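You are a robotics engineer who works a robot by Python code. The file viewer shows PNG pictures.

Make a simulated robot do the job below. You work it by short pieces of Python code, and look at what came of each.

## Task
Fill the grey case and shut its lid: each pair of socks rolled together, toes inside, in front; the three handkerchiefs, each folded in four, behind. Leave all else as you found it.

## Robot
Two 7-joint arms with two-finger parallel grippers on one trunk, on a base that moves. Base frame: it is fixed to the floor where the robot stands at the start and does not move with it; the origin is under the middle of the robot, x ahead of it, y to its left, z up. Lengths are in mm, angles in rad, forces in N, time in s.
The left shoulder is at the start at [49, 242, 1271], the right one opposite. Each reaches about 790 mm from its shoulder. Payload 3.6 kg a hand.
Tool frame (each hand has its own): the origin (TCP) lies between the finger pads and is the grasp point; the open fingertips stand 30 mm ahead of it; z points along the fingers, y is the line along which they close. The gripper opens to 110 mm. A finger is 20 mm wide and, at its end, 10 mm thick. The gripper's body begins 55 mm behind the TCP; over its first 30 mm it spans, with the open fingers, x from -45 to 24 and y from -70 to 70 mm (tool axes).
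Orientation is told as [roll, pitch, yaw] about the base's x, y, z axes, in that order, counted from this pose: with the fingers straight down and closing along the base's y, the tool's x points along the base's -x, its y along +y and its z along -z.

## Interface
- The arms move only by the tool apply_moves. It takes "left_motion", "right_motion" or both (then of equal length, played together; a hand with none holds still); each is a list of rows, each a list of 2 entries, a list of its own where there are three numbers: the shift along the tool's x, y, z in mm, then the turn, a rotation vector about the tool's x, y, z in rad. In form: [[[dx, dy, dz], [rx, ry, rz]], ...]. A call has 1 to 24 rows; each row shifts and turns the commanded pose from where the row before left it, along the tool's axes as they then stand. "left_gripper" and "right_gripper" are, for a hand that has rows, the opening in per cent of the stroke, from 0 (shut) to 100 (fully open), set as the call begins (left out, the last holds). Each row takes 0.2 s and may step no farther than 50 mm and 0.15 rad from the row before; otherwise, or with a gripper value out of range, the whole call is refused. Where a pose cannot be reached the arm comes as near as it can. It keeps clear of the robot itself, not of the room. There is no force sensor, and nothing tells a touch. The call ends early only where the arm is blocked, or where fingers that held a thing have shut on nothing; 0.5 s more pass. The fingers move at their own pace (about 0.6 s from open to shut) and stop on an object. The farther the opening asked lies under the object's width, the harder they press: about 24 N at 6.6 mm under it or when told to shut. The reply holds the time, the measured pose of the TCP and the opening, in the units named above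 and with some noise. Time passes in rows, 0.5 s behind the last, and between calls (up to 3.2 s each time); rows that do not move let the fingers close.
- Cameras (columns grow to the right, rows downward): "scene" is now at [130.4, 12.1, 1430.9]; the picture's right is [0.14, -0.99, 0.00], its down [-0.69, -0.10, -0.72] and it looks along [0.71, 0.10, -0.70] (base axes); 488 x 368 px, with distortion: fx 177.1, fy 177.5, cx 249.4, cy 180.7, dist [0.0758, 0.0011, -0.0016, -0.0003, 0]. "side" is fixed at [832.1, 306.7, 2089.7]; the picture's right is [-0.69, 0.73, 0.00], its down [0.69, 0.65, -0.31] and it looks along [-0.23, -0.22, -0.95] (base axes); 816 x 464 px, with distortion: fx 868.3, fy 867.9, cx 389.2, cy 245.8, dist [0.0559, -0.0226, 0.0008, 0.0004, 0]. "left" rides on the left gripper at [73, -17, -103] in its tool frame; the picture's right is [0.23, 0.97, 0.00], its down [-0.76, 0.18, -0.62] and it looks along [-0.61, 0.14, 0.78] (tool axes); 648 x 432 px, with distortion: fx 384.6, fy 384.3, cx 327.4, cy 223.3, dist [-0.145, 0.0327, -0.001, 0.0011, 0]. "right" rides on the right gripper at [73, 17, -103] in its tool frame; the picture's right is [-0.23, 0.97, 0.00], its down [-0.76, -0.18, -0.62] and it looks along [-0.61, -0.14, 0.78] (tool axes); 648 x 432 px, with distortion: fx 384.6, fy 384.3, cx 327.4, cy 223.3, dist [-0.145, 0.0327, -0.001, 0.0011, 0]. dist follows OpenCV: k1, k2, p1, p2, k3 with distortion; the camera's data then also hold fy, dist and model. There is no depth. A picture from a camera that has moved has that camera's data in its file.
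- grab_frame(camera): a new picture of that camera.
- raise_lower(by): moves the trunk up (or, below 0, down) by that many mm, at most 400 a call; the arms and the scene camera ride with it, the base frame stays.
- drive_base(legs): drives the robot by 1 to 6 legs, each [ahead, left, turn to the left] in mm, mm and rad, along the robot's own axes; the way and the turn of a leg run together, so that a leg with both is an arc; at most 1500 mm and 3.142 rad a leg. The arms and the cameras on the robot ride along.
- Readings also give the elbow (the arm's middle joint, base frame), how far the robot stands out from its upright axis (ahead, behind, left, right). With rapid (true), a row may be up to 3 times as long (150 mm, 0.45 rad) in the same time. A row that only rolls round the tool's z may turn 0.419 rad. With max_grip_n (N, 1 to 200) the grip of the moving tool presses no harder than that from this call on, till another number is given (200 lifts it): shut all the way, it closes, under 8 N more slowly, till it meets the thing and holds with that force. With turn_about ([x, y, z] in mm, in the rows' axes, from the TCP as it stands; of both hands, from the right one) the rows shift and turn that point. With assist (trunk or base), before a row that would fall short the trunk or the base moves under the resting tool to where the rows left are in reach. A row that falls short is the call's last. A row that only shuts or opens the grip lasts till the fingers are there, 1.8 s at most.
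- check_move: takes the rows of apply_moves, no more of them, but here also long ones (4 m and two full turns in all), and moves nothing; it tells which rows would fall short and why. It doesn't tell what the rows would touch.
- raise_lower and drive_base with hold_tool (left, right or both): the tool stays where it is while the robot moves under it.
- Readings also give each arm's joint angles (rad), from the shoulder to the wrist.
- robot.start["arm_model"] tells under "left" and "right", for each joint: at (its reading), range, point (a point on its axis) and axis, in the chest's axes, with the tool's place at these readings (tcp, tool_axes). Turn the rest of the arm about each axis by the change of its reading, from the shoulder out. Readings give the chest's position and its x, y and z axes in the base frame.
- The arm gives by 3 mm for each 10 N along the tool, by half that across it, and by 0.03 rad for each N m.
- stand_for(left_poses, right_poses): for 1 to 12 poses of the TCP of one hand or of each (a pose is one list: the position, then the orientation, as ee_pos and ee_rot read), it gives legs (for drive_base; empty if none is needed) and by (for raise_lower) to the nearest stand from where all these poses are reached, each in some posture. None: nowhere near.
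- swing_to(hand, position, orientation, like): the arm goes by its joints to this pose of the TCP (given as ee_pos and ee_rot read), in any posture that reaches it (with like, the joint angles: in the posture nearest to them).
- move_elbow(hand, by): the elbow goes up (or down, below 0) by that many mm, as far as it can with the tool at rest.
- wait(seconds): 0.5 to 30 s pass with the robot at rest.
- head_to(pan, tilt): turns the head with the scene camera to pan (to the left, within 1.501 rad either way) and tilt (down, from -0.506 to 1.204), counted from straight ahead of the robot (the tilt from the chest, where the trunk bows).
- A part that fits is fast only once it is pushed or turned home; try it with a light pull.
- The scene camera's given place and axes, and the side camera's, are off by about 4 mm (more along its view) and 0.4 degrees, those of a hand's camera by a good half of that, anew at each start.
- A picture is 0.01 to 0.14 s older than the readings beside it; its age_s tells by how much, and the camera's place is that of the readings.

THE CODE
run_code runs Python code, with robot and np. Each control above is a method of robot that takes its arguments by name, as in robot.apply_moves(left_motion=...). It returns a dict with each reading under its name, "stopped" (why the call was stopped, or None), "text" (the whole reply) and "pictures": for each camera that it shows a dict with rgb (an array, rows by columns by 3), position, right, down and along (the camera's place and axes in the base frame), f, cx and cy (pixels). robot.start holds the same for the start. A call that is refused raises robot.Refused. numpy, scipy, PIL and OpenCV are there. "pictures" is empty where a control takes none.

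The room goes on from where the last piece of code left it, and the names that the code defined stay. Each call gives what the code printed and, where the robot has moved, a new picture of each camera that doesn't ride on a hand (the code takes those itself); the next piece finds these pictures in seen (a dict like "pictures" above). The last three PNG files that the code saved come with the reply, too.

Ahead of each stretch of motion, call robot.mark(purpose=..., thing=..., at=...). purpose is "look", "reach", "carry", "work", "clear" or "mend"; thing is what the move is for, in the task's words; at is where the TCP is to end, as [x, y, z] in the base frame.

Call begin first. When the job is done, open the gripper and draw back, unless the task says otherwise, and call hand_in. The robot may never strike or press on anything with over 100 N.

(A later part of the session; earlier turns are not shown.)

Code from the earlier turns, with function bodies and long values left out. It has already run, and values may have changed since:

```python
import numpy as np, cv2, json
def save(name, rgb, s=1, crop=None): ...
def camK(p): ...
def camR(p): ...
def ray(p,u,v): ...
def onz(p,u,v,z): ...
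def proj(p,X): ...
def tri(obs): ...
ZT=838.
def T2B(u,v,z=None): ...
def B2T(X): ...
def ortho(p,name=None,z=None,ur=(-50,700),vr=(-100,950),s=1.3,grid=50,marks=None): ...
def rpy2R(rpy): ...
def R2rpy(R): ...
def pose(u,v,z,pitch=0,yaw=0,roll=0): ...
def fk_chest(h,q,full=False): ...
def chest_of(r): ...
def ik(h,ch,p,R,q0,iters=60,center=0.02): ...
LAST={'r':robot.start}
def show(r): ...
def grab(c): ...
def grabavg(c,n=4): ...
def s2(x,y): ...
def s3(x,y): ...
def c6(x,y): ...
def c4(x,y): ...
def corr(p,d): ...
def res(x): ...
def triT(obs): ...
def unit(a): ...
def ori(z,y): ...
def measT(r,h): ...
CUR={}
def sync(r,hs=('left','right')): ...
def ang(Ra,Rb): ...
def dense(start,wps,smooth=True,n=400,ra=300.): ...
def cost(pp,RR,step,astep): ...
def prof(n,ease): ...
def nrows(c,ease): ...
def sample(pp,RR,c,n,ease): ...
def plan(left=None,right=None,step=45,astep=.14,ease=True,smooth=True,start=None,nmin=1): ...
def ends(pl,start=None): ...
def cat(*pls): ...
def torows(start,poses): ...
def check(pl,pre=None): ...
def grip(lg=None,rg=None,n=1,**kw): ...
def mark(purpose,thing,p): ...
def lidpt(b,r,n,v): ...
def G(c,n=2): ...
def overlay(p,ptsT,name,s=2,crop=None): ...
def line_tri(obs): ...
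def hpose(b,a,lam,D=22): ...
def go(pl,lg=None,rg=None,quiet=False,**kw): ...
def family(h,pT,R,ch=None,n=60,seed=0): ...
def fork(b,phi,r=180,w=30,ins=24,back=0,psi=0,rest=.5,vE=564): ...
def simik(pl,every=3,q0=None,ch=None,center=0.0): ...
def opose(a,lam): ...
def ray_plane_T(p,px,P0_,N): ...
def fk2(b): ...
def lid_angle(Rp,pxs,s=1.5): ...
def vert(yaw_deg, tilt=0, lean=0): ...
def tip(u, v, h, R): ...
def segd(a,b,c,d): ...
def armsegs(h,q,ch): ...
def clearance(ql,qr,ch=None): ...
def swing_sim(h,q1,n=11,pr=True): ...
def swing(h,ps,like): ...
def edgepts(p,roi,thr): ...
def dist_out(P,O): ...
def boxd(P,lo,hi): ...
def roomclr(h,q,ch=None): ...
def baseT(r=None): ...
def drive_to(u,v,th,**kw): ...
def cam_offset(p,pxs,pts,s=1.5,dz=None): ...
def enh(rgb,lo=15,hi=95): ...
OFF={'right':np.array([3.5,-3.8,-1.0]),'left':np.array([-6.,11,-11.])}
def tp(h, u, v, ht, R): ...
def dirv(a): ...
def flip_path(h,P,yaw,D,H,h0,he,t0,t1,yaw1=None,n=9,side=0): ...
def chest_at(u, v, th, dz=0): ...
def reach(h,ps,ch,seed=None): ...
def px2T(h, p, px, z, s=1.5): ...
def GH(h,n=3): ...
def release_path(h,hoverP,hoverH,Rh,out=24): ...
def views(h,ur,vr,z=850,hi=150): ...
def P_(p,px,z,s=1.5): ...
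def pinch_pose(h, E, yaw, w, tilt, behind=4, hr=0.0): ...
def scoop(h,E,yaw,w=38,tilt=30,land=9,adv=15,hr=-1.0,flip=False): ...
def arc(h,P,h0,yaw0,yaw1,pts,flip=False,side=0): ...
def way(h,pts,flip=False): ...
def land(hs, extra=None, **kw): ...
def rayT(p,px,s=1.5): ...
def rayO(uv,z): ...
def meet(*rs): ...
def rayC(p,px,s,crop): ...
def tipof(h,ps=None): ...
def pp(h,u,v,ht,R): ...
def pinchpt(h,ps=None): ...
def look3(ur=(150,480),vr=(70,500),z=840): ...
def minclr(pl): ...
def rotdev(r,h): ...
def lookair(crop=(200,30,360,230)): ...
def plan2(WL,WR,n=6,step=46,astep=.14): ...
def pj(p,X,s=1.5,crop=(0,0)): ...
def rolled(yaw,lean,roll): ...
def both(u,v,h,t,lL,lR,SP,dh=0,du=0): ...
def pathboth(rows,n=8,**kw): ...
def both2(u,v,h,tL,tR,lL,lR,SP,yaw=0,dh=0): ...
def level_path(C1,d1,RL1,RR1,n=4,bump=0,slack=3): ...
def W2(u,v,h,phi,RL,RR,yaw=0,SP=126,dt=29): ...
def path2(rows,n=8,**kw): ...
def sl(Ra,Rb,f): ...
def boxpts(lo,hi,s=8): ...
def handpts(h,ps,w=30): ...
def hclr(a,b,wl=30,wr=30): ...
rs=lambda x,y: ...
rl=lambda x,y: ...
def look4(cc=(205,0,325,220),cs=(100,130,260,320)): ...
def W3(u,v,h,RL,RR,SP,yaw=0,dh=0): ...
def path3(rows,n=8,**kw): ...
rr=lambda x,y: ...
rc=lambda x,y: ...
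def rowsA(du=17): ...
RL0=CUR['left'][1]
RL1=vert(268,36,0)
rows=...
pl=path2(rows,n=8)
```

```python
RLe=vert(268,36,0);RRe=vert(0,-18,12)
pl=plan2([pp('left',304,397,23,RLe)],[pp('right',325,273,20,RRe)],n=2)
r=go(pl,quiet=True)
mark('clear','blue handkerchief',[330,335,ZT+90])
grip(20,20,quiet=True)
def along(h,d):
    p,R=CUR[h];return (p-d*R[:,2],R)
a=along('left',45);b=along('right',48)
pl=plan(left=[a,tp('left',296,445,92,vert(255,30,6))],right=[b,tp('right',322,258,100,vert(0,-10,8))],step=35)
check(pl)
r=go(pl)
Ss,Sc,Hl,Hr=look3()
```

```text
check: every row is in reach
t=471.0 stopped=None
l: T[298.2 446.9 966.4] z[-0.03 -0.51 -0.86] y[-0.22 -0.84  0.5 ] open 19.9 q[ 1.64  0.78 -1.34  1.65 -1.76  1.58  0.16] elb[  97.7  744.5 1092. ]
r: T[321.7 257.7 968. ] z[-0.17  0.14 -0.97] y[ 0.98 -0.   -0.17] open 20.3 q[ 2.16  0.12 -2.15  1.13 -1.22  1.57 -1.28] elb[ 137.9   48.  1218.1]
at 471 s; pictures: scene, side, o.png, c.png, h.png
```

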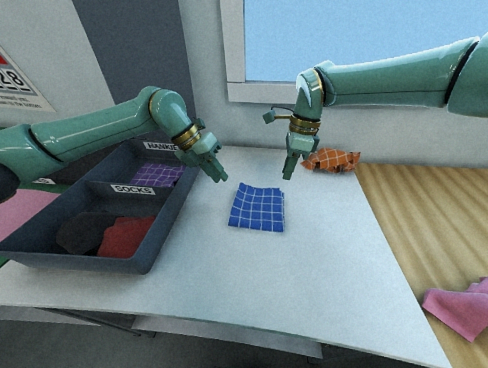

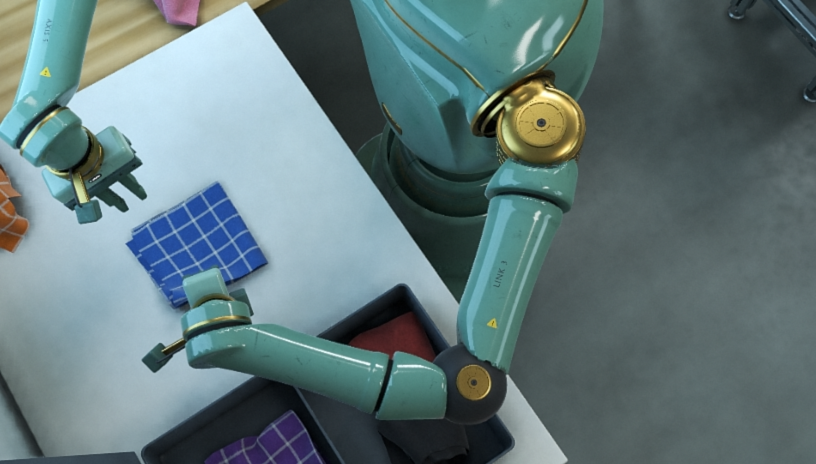

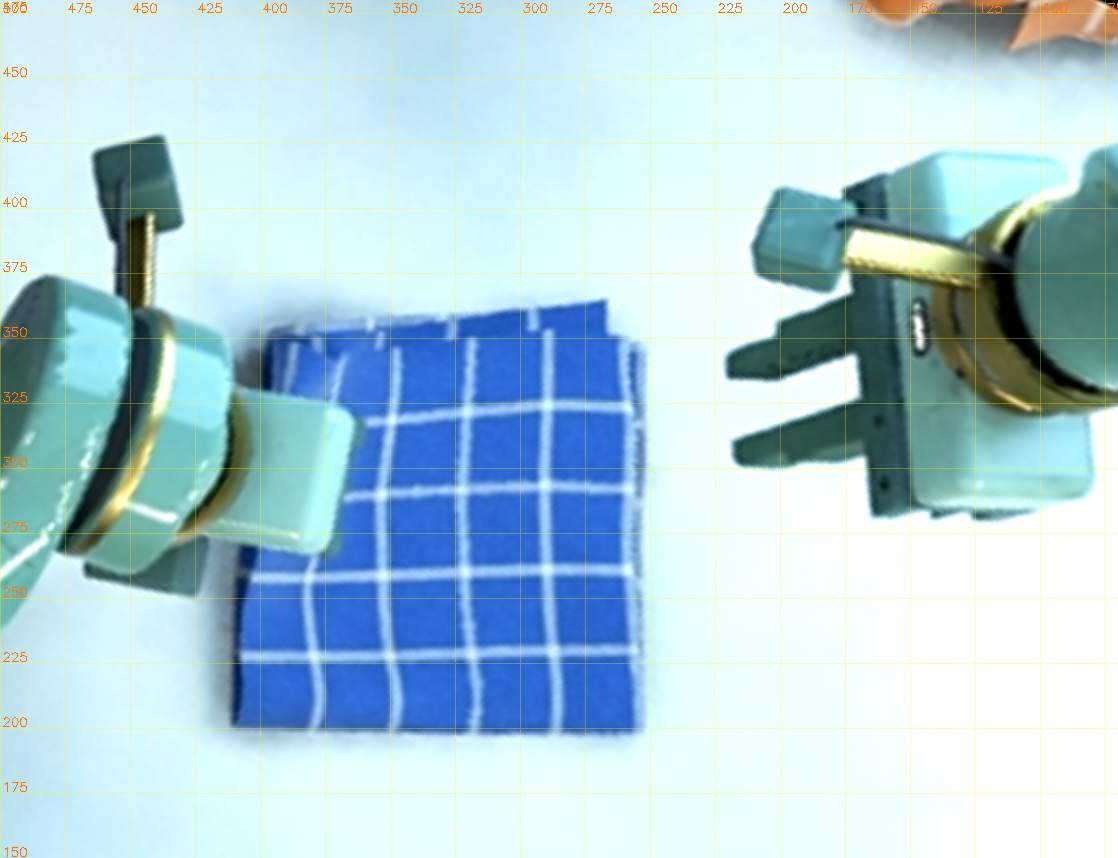

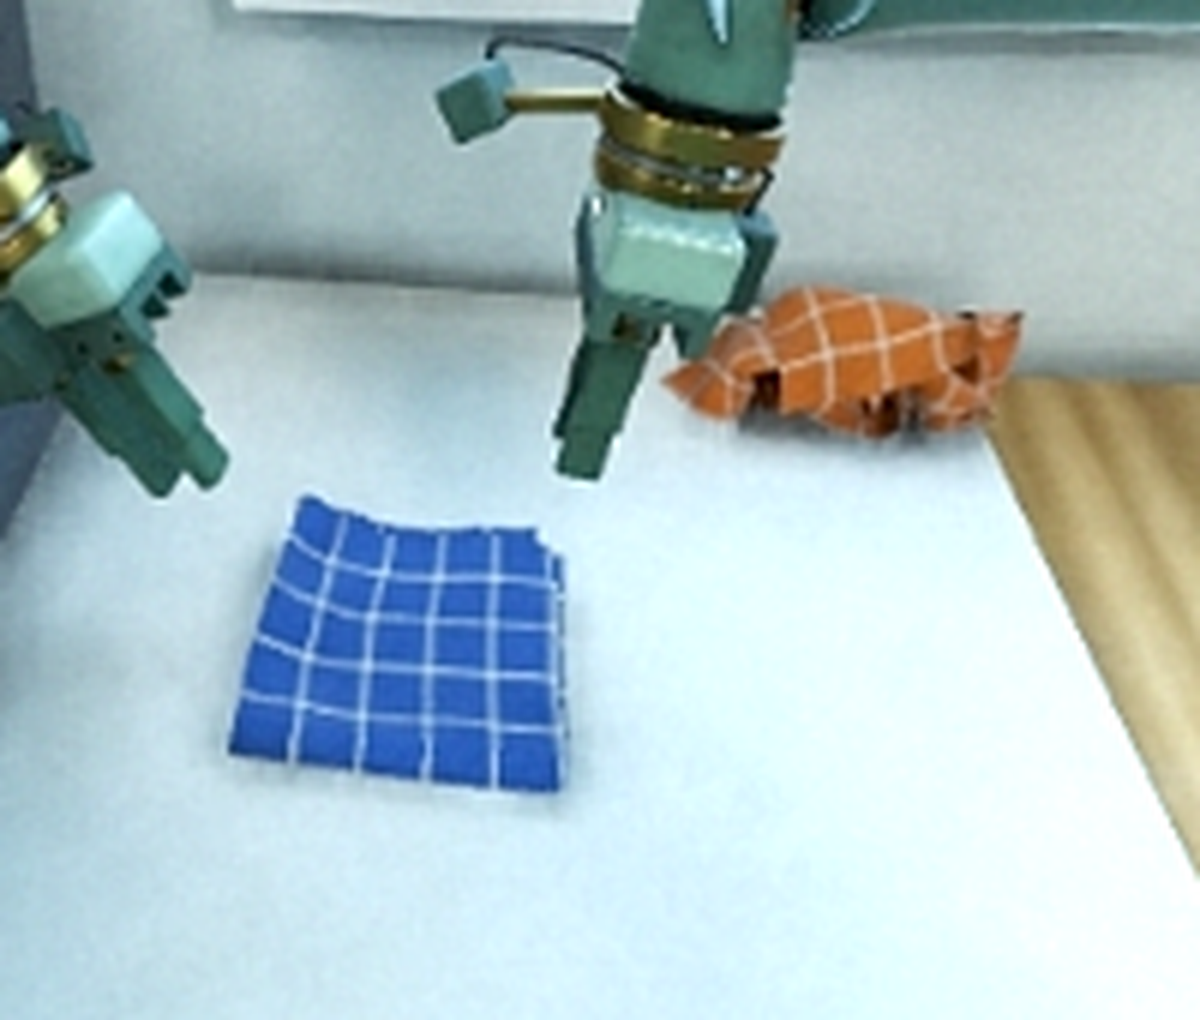

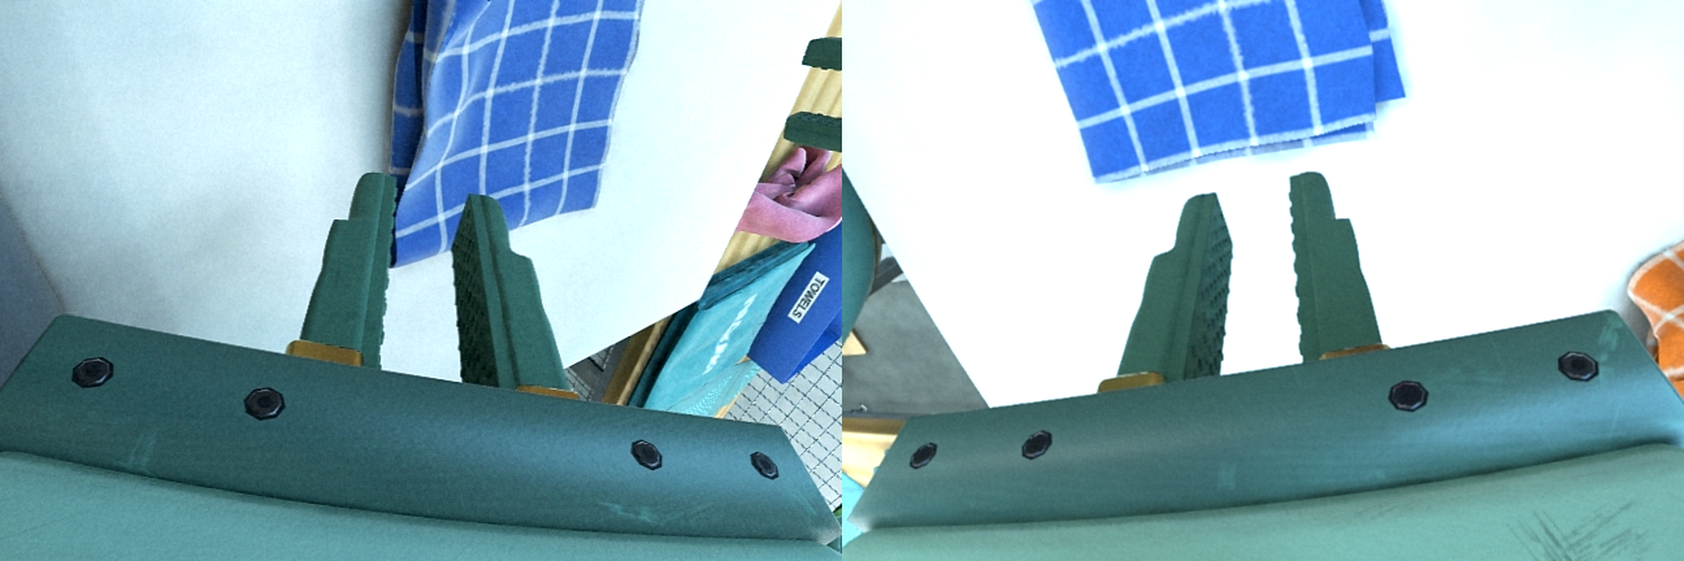

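```python
mark('reach','blue handkerchief (folded): spine',[210,272,ZT])
RP=vert(0,3,2)
pl=plan(left=[tp('left',250,440,95,vert(218,4,14)),tp('left',205,424,85,vert(180,-25,16))],right=[tp('right',255,268,75,vert(0,-2,4)),tp('right',210,272,24,RP)],step=38)
check(pl);print(min(hclr(a,b,42,30)[0] for a,b in zip(pl['left'],pl['right'])),len(pl['left']))
simik({'left':pl['left']},3)
```

```text
check: every row is in reach
14.2 13
l 0 [293. 446. 969.] [ 1.67  0.77 -1.36  1.67 -1.78  1.59  0.11] err 0.0 0.0 elb [  99.  744. 1097.]
l 3 [267. 439. 973.] [ 1.77  0.76 -1.45  1.82 -1.91  1.64 -0.07] err 0.0 0.0 elb [ 102.  741. 1119.]
l 6 [241. 432. 973.] [ 1.85  0.76 -1.53  2.01 -2.05  1.64 -0.21] err 0.0 0.0 elb [ 101.  741. 1136.]
l 9 [215. 425. 968.] [ 1.87  0.81 -1.58  2.22 -2.22  1.55 -0.32] err 0.0 0.0 elb [  93.  751. 1140.]
l 12 [194. 419. 961.] [ 1.88  0.84 -1.65  2.39 -2.4   1.48 -0.41] err 0.0 0.0 elb [  86.  759. 1139.]
at 471 s; pictures: scene, side
```

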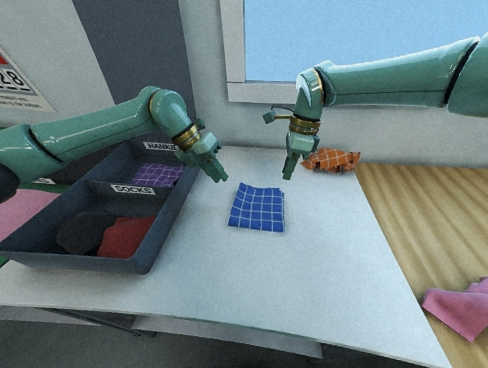

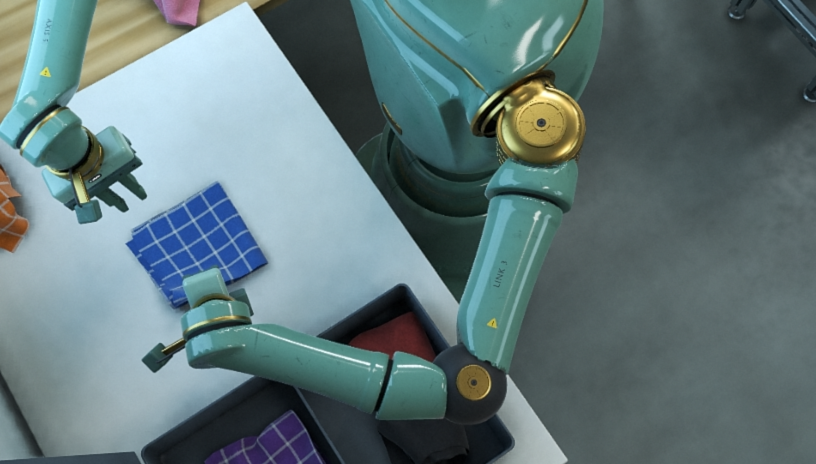

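```python
pl=plan(left=[tp('left',252,455,96,vert(220,4,16)),tp('left',205,440,85,vert(180,-25,18))],right=[tp('right',255,266,72,vert(0,-2,5)),tp('right',210,272,24,RP)],step=38)
check(pl);print([hclr(a,b,42,30)[0] for a,b in zip(pl['left'],pl['right'])])
print(hclr(pl['left'][-1],tp('right',210,272,-4,RP),42,30),hclr(pl['left'][-1],tp('right',220,274,48,vert(0,5,40)),42,30))
print(handpts('left',pl['left'][-1],42)[:,1].max())
```

```text
check: every row is in reach
[np.float64(92.4), np.float64(88.9), np.float64(87.0), np.float64(86.7), np.float64(73.3), np.float64(60.2), np.float64(50.8), np.float64(42.4), np.float64(37.1), np.float64(38.4), np.float64(42.3), np.float64(48.2), np.float64(52.0)]
(np.float64(65.2), array([232., 430., 101.])) (np.float64(113.3), array([178., 381., 230.]))
555.5365645772462
at 471 s; pictures: scene, side
```

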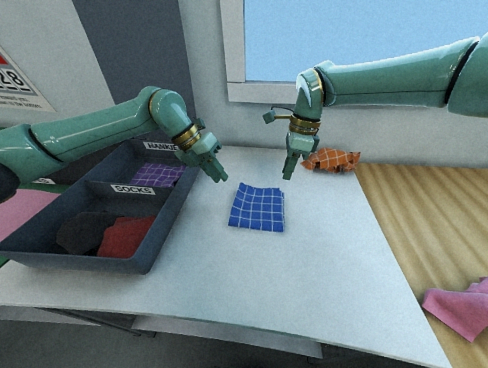

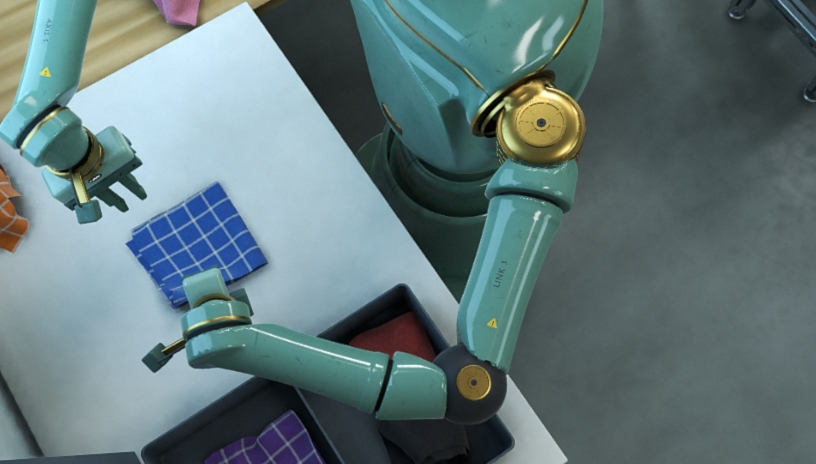

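```python
r=go(pl,lg=42,rg=30)
Ss,Sc,Hl,Hr=look3()
save('r.png',enh(Hr['rgb'],10,200),2)
```

```text
t=474.7 stopped=None
l: T[193.9 436.1 959.3] z[ 0.4  -0.31 -0.86] y[-0.91 -0.   -0.42] open 41.9 q[ 1.86  0.93 -1.63  2.41 -2.36  1.42 -0.46] elb[  67.6  779.2 1131. ]
r: T[203.3 275.1 893. ] z[ 0.05  0.04 -1.  ] y[ 1.   -0.    0.05] open 30.4 q[ 2.28  0.14 -2.24  1.86 -1.5   1.02 -0.41] elb[ 125.1   41.5 1250. ]
at 475 s; pictures: scene, side, c.png, h.png, r.png
```

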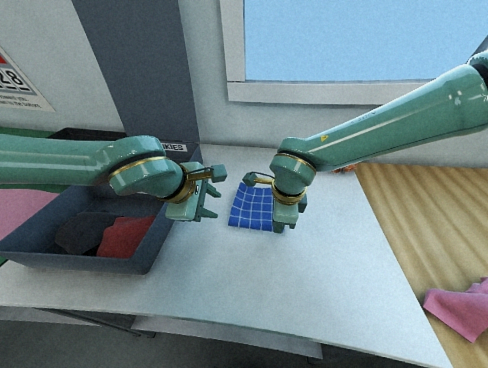

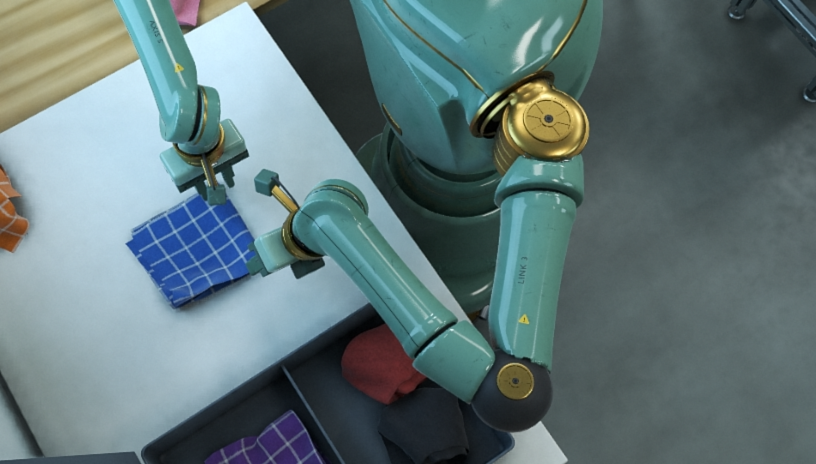

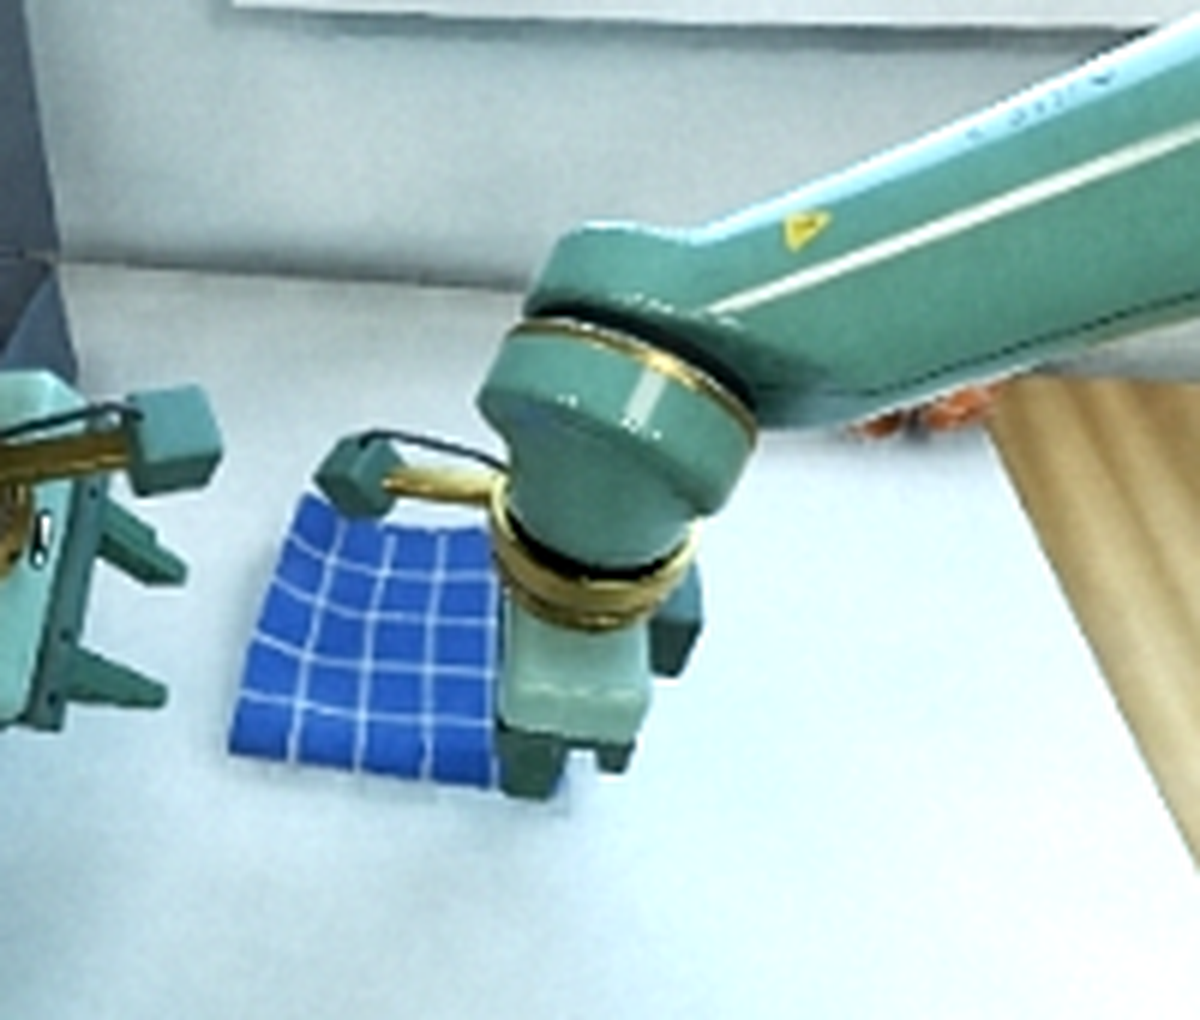

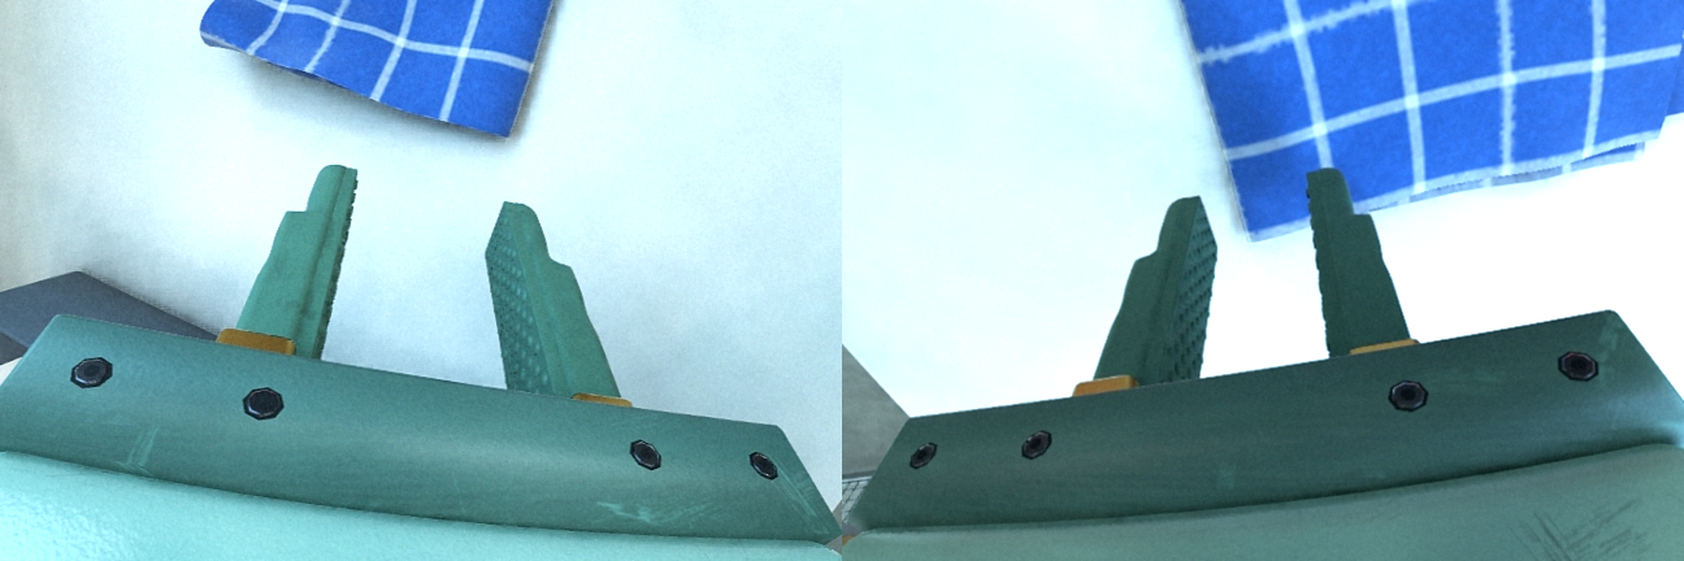

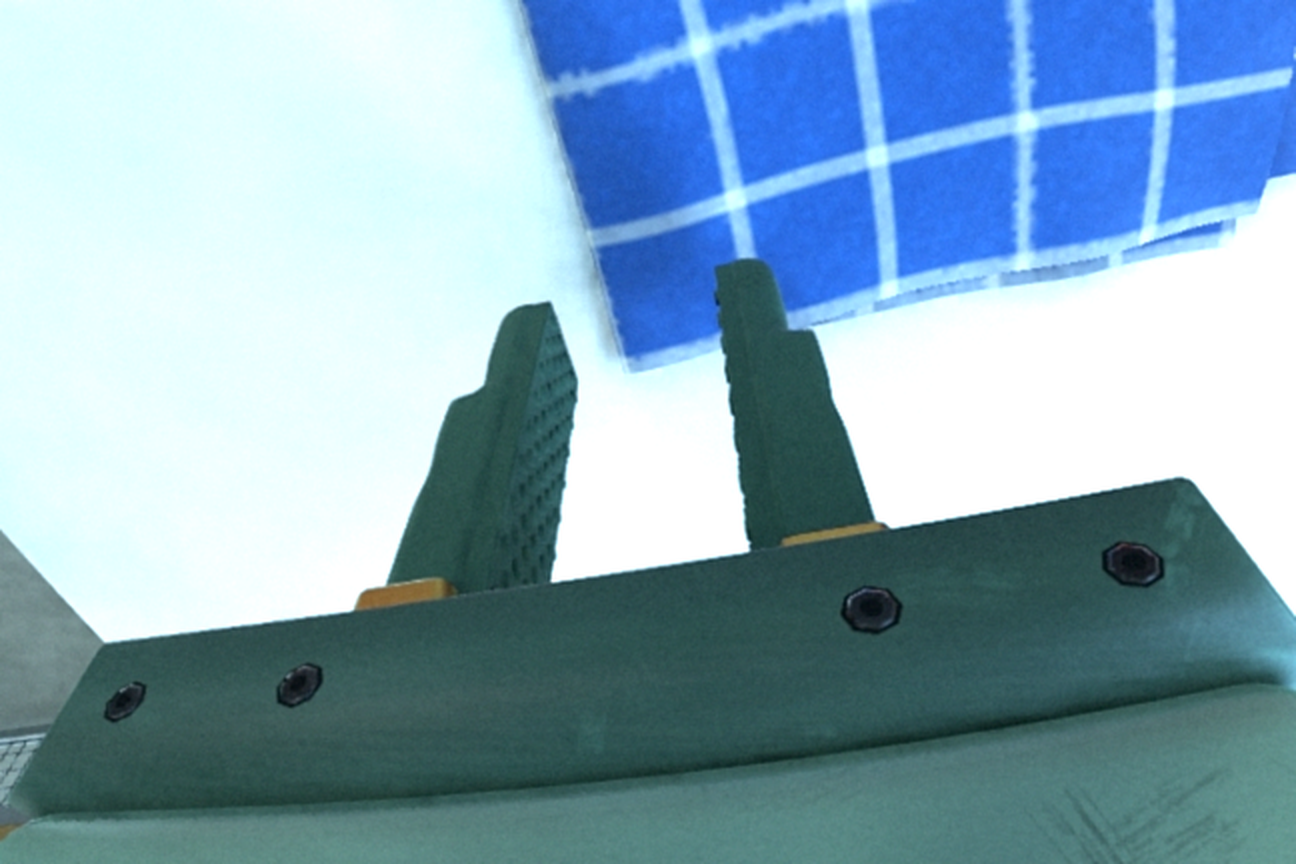

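```python
for px in [(630,368),(592,238),(552,90),(738,200)]:
    print(px,(P_(Hr,px,ZT+3-OFF['right'][2],2)+OFF['right']).round(1))
print('tip edges',[(P_(Hr,px,ZT+24-OFF['right'][2],2)+OFF['right']).round(1) for px in [(550,303),(718,266)]])
print(tipof('right',measT(LAST['r'],'right')))
for px in [(510,136),(535,68),(444,120),(375,98)]:
    print('L',px,(P_(Hl,px,ZT+4-OFF['left'][2],1.3)+OFF['left']).round(1))
```

```text
(630, 368) [200.7 248.7 841. ]
(592, 238) [200.8 281.7 841. ]
(552, 90) [201.6 312.9 841. ]
(738, 200) [232.6 282.3 841. ]
tip edges [array([192.1, 278.5, 862. ]), array([225.2, 277.8, 862. ])]
[208.29296014 272.35420333  24.05542236]
L (510, 136) [198.6 425.5 842. ]
L (535, 68) [195.7 397.4 842. ]
L (444, 120) [228.  425.5 842. ]
L (375, 98) [262.  422.8 842. ]
at 475 s; pictures: none, as the robot has not moved
```

```python
save('s.png',enh(Ss['rgb'],10,190),8,(215,225,315,305))
```

```text
at 475 s; pictures: s.png
```

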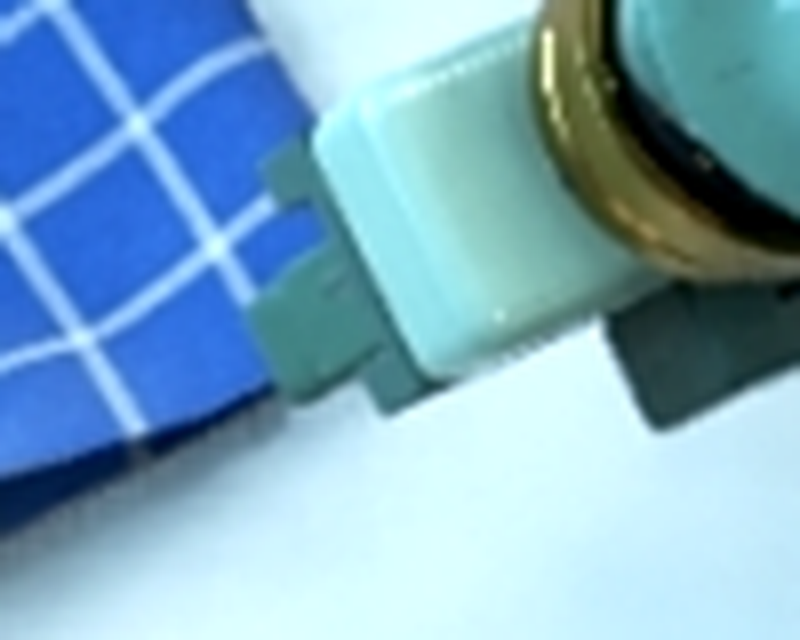

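```python
X,e=meet(rayC(Ss,(268,358),8,(215,225,315,305)),rayC(Sc,(178,570),6,(190,100,390,270)))
p,R=measT(LAST['r'],'left');F=p+30*R[:,2]-26*R[:,1]-[0,0,ZT]
print(X,e,F.round(1),(X-F).round(1))
# spine corner by left cam with no offset
for z in (842,846,850,854):print(z,P_(Hl,(510,136),z,1.3).round(1),P_(Hl,(444,120),z,1.3).round(1),P_(Hl,(535,68),z,1.3).round(1))
```

```text
[233.  434.7  94.1] [0.7, 0.7] [229.6 426.9 106.4] [  3.4   7.8 -12.3]
842 [201.9 412.6 842. ] [232.9 412.6 842. ] [198.9 383.  842. ]
846 [201.1 412.6 846. ] [231.6 412.5 846. ] [198.1 383.5 846. ]
850 [200.3 412.5 850. ] [230.2 412.5 850. ] [197.4 384.  850. ]
854 [199.5 412.5 854. ] [228.9 412.5 854. ] [196.6 384.5 854. ]
at 475 s; pictures: none, as the robot has not moved
```

```python
OFF['left']=np.array([0,9,-12.])
mark('reach','blue handkerchief (folded): spine',[213,269,ZT])
pl={'right':[tp('right',213,269,9,RP),tp('right',213,269,-1,RP),tp('right',213,269,-4.5,RP)]}
r=go(pl,quiet=True);print('press',measT(r,'right')[0][2]-CUR['right'][0][2])
r=grip(rg=0)
Hr=GH('right',1);save('r.png',enh(Hr['rgb'],10,200),2)
Hl=GH('left',1);save('l.png',enh(Hl['rgb'],10,200),1.5)
```

```text
dev right [-1.4  0.3  3.7] 0.007
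press 3.6593641012780154
t=476.5 stopped=None
l: T[194.3 437.  959.7] z[ 0.4  -0.31 -0.86] y[-0.91 -0.   -0.42] open 41.9 q[ 1.86  0.93 -1.63  2.41 -2.36  1.42 -0.46] elb[  66.2  779.9 1131. ]
r: T[206.5 272.5 868.6] z[ 0.06  0.04 -1.  ] y[ 1.   -0.    0.06] open 1.7 q[ 2.23  0.12 -2.28  1.85 -1.54  0.97 -0.38] elb[ 132.3   45.7 1234.9]
  dev right [-1.4  0.7  4.2] 0.005
at 477 s; pictures: scene, side, r.png, l.png
```

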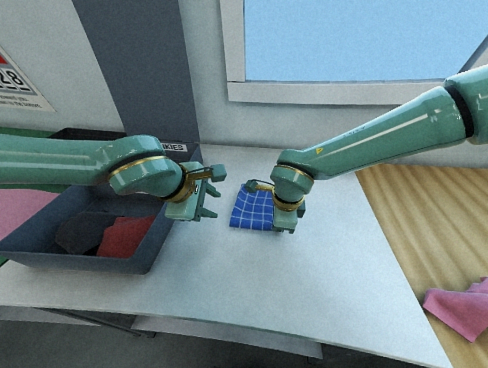

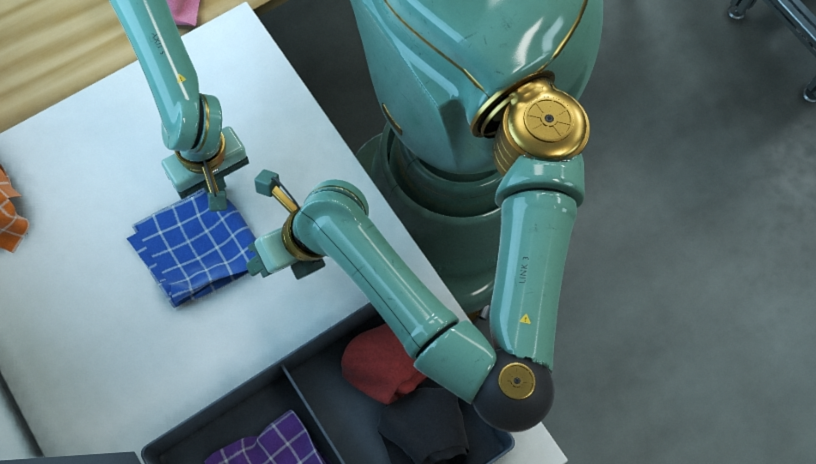

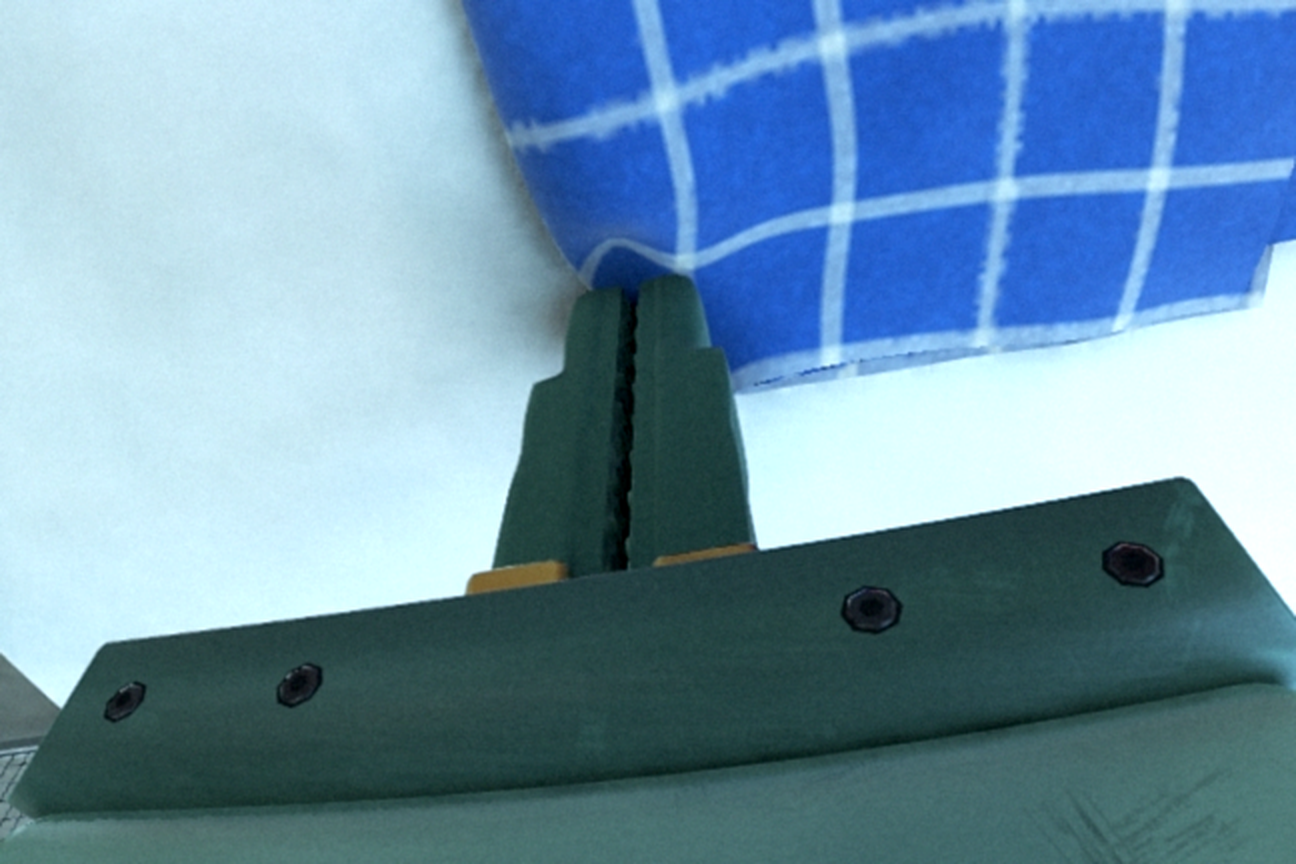

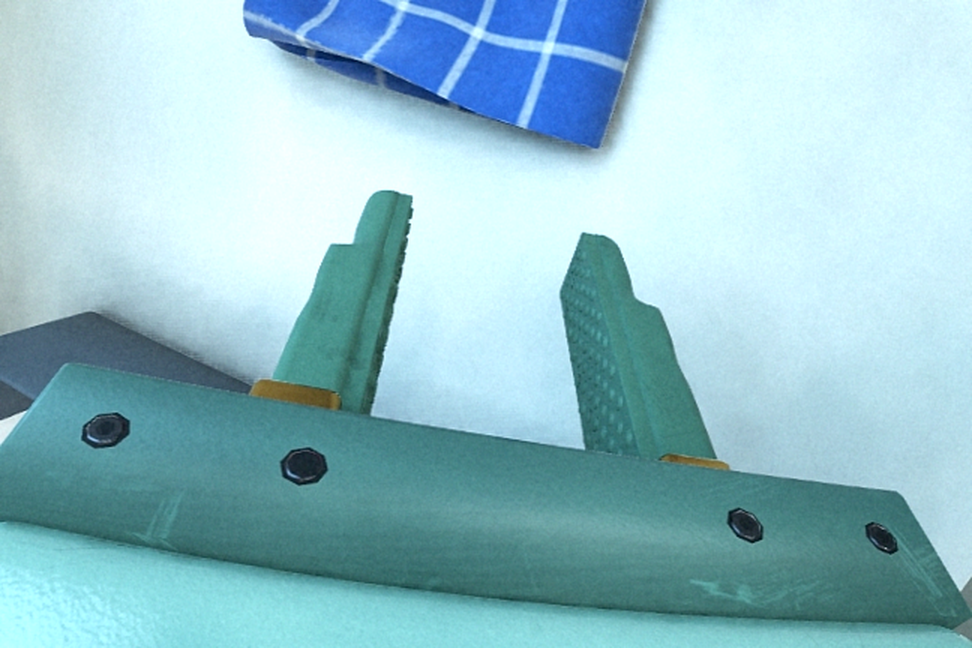

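```python
mark('work','blue handkerchief (folded): raise the spine',[223,270,ZT+48])
pl=plan(right=[tp('right',215,269,14,vert(0,4,12)),tp('right',223,270,48,vert(0,5,40))],step=25)
r=go(pl)
Ss,Sc,Hl,Hr=look3()
```

```text
t=478.1 stopped=None
l: T[194.2 436.9 959.5] z[ 0.4  -0.31 -0.86] y[-0.91 -0.   -0.42] open 41.9 q[ 1.86  0.93 -1.63  2.41 -2.36  1.42 -0.46] elb[  66.2  779.9 1131. ]
r: T[216.  255.1 910.5] z[ 0.07  0.64 -0.76] y[1.   0.   0.09] open 1.7 q[ 2.03  0.67 -2.07  2.01 -1.42  0.58 -0.68] elb[  94.9 -112.  1166.1]
at 478 s; pictures: scene, side, o.png, c.png, h.png
```

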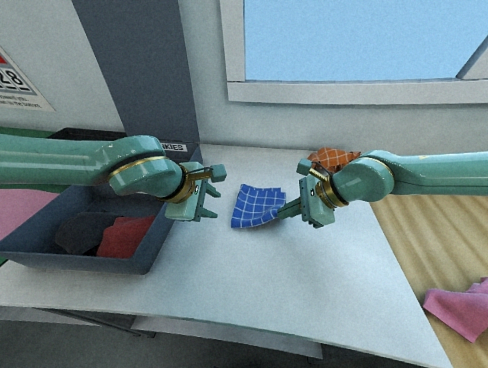

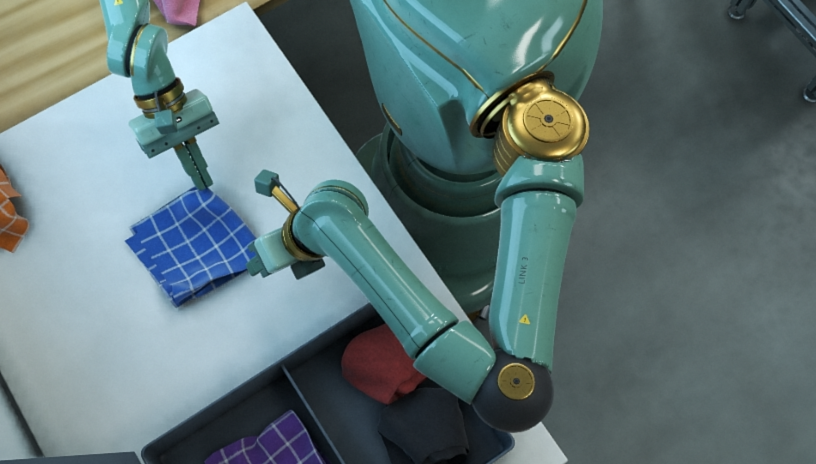

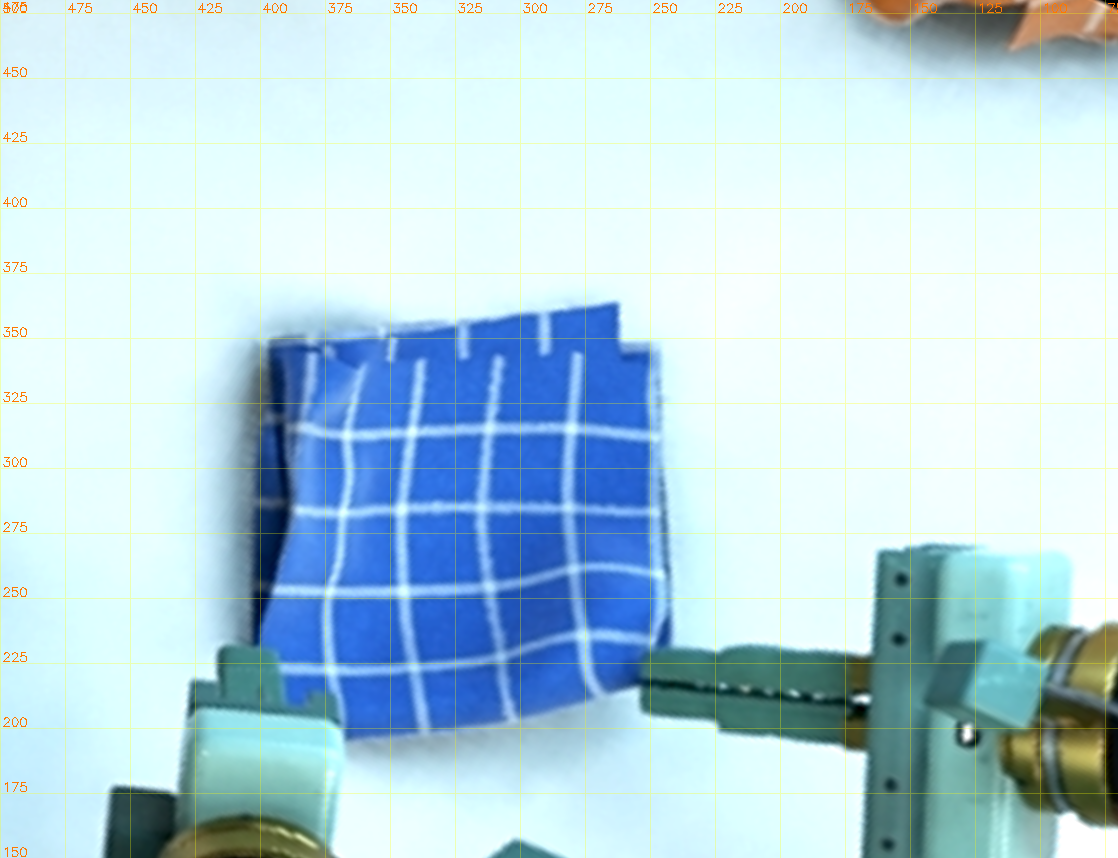

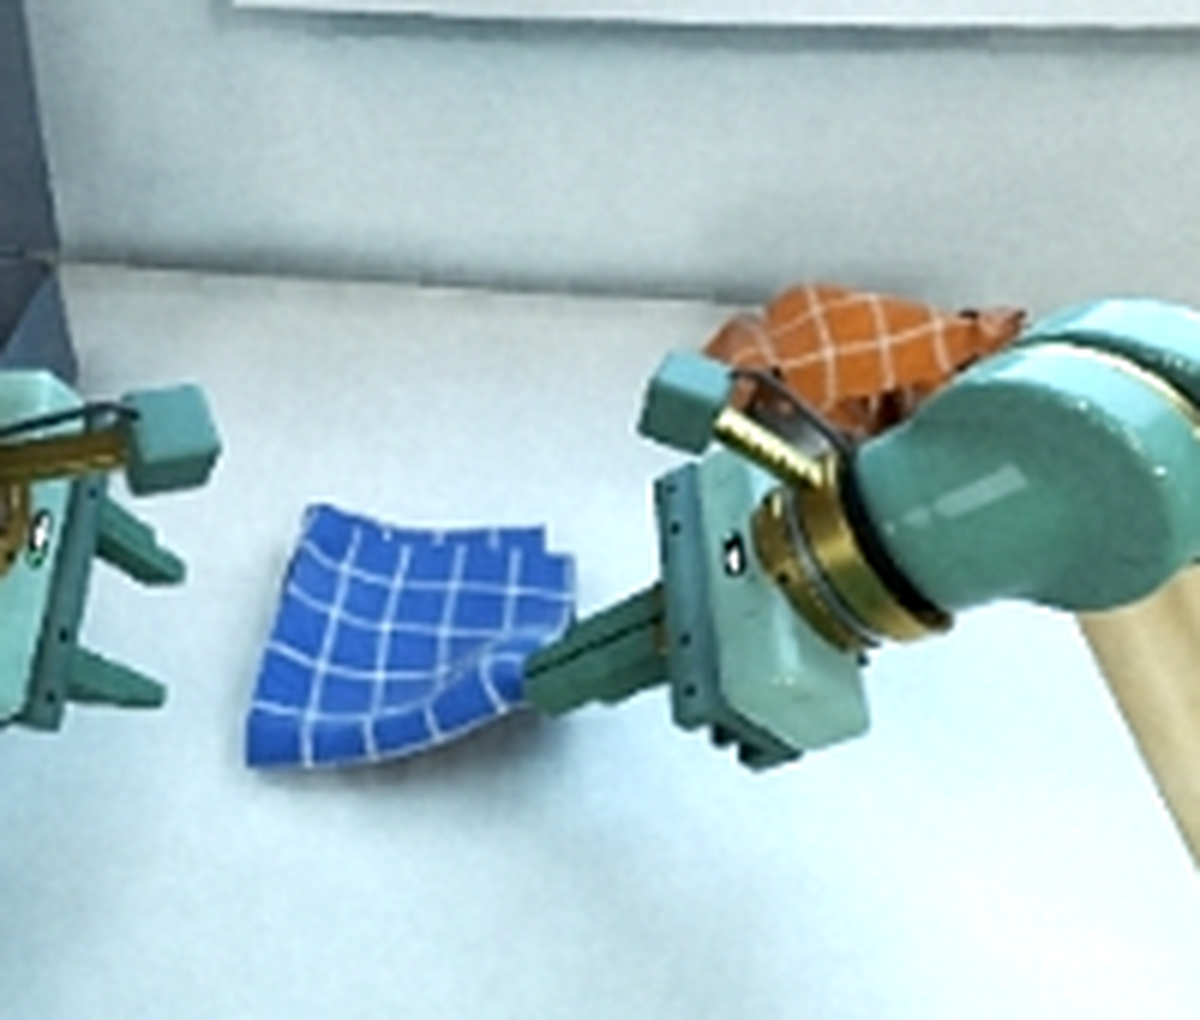

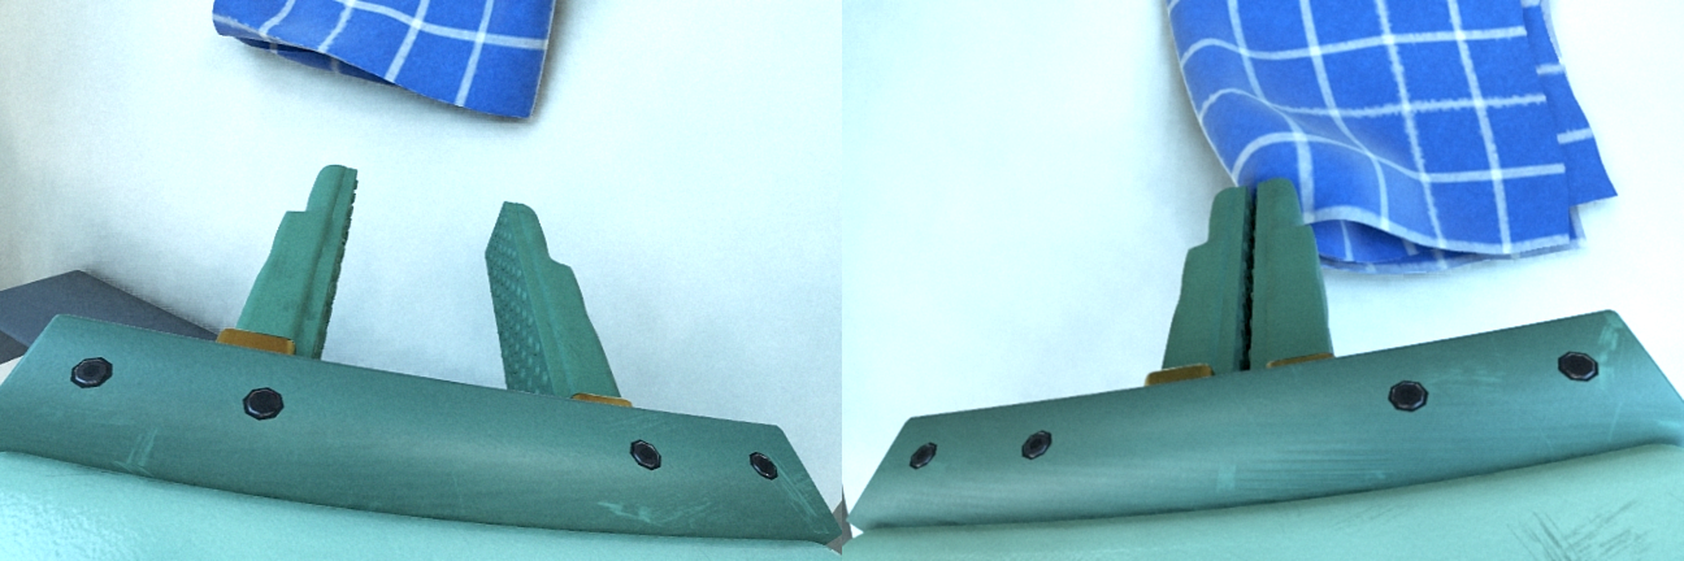

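```python
cr=(190,100,390,270)
for a,b in [((310,765),(196,369)),((376,753),(197,337)),((440,738),(203,302)),((505,708),(212,269)),((308,716),(222,373)),((368,718),(222,343)),((420,706),(225,308)),((487,665),(236,276))]:
    print(meet(rayC(Sc,a,6,cr),rayO(b,840)))
save('r.png',enh(Hr['rgb'],10,200),3,(230,0,648,260))
```

```text
(array([196. , 372.8,  10.2]), [0.8, 0.8])
(array([198.3, 343.8,  20.5]), [0.6, 0.6])
(array([204. , 314.7,  30.3]), [0.6, 0.6])
(array([213.6, 287.7,  43.5]), [0.1, 0.1])
(array([221.6, 377.3,  10.8]), [1.2, 1.2])
(array([221.8, 348.6,  13.7]), [1.1, 1.1])
(array([223.9, 322.3,  27.5]), [3.8, 3.8])
(array([236.4, 295.5,  43.6]), [0.9, 0.9])
at 478 s; pictures: r.png
```

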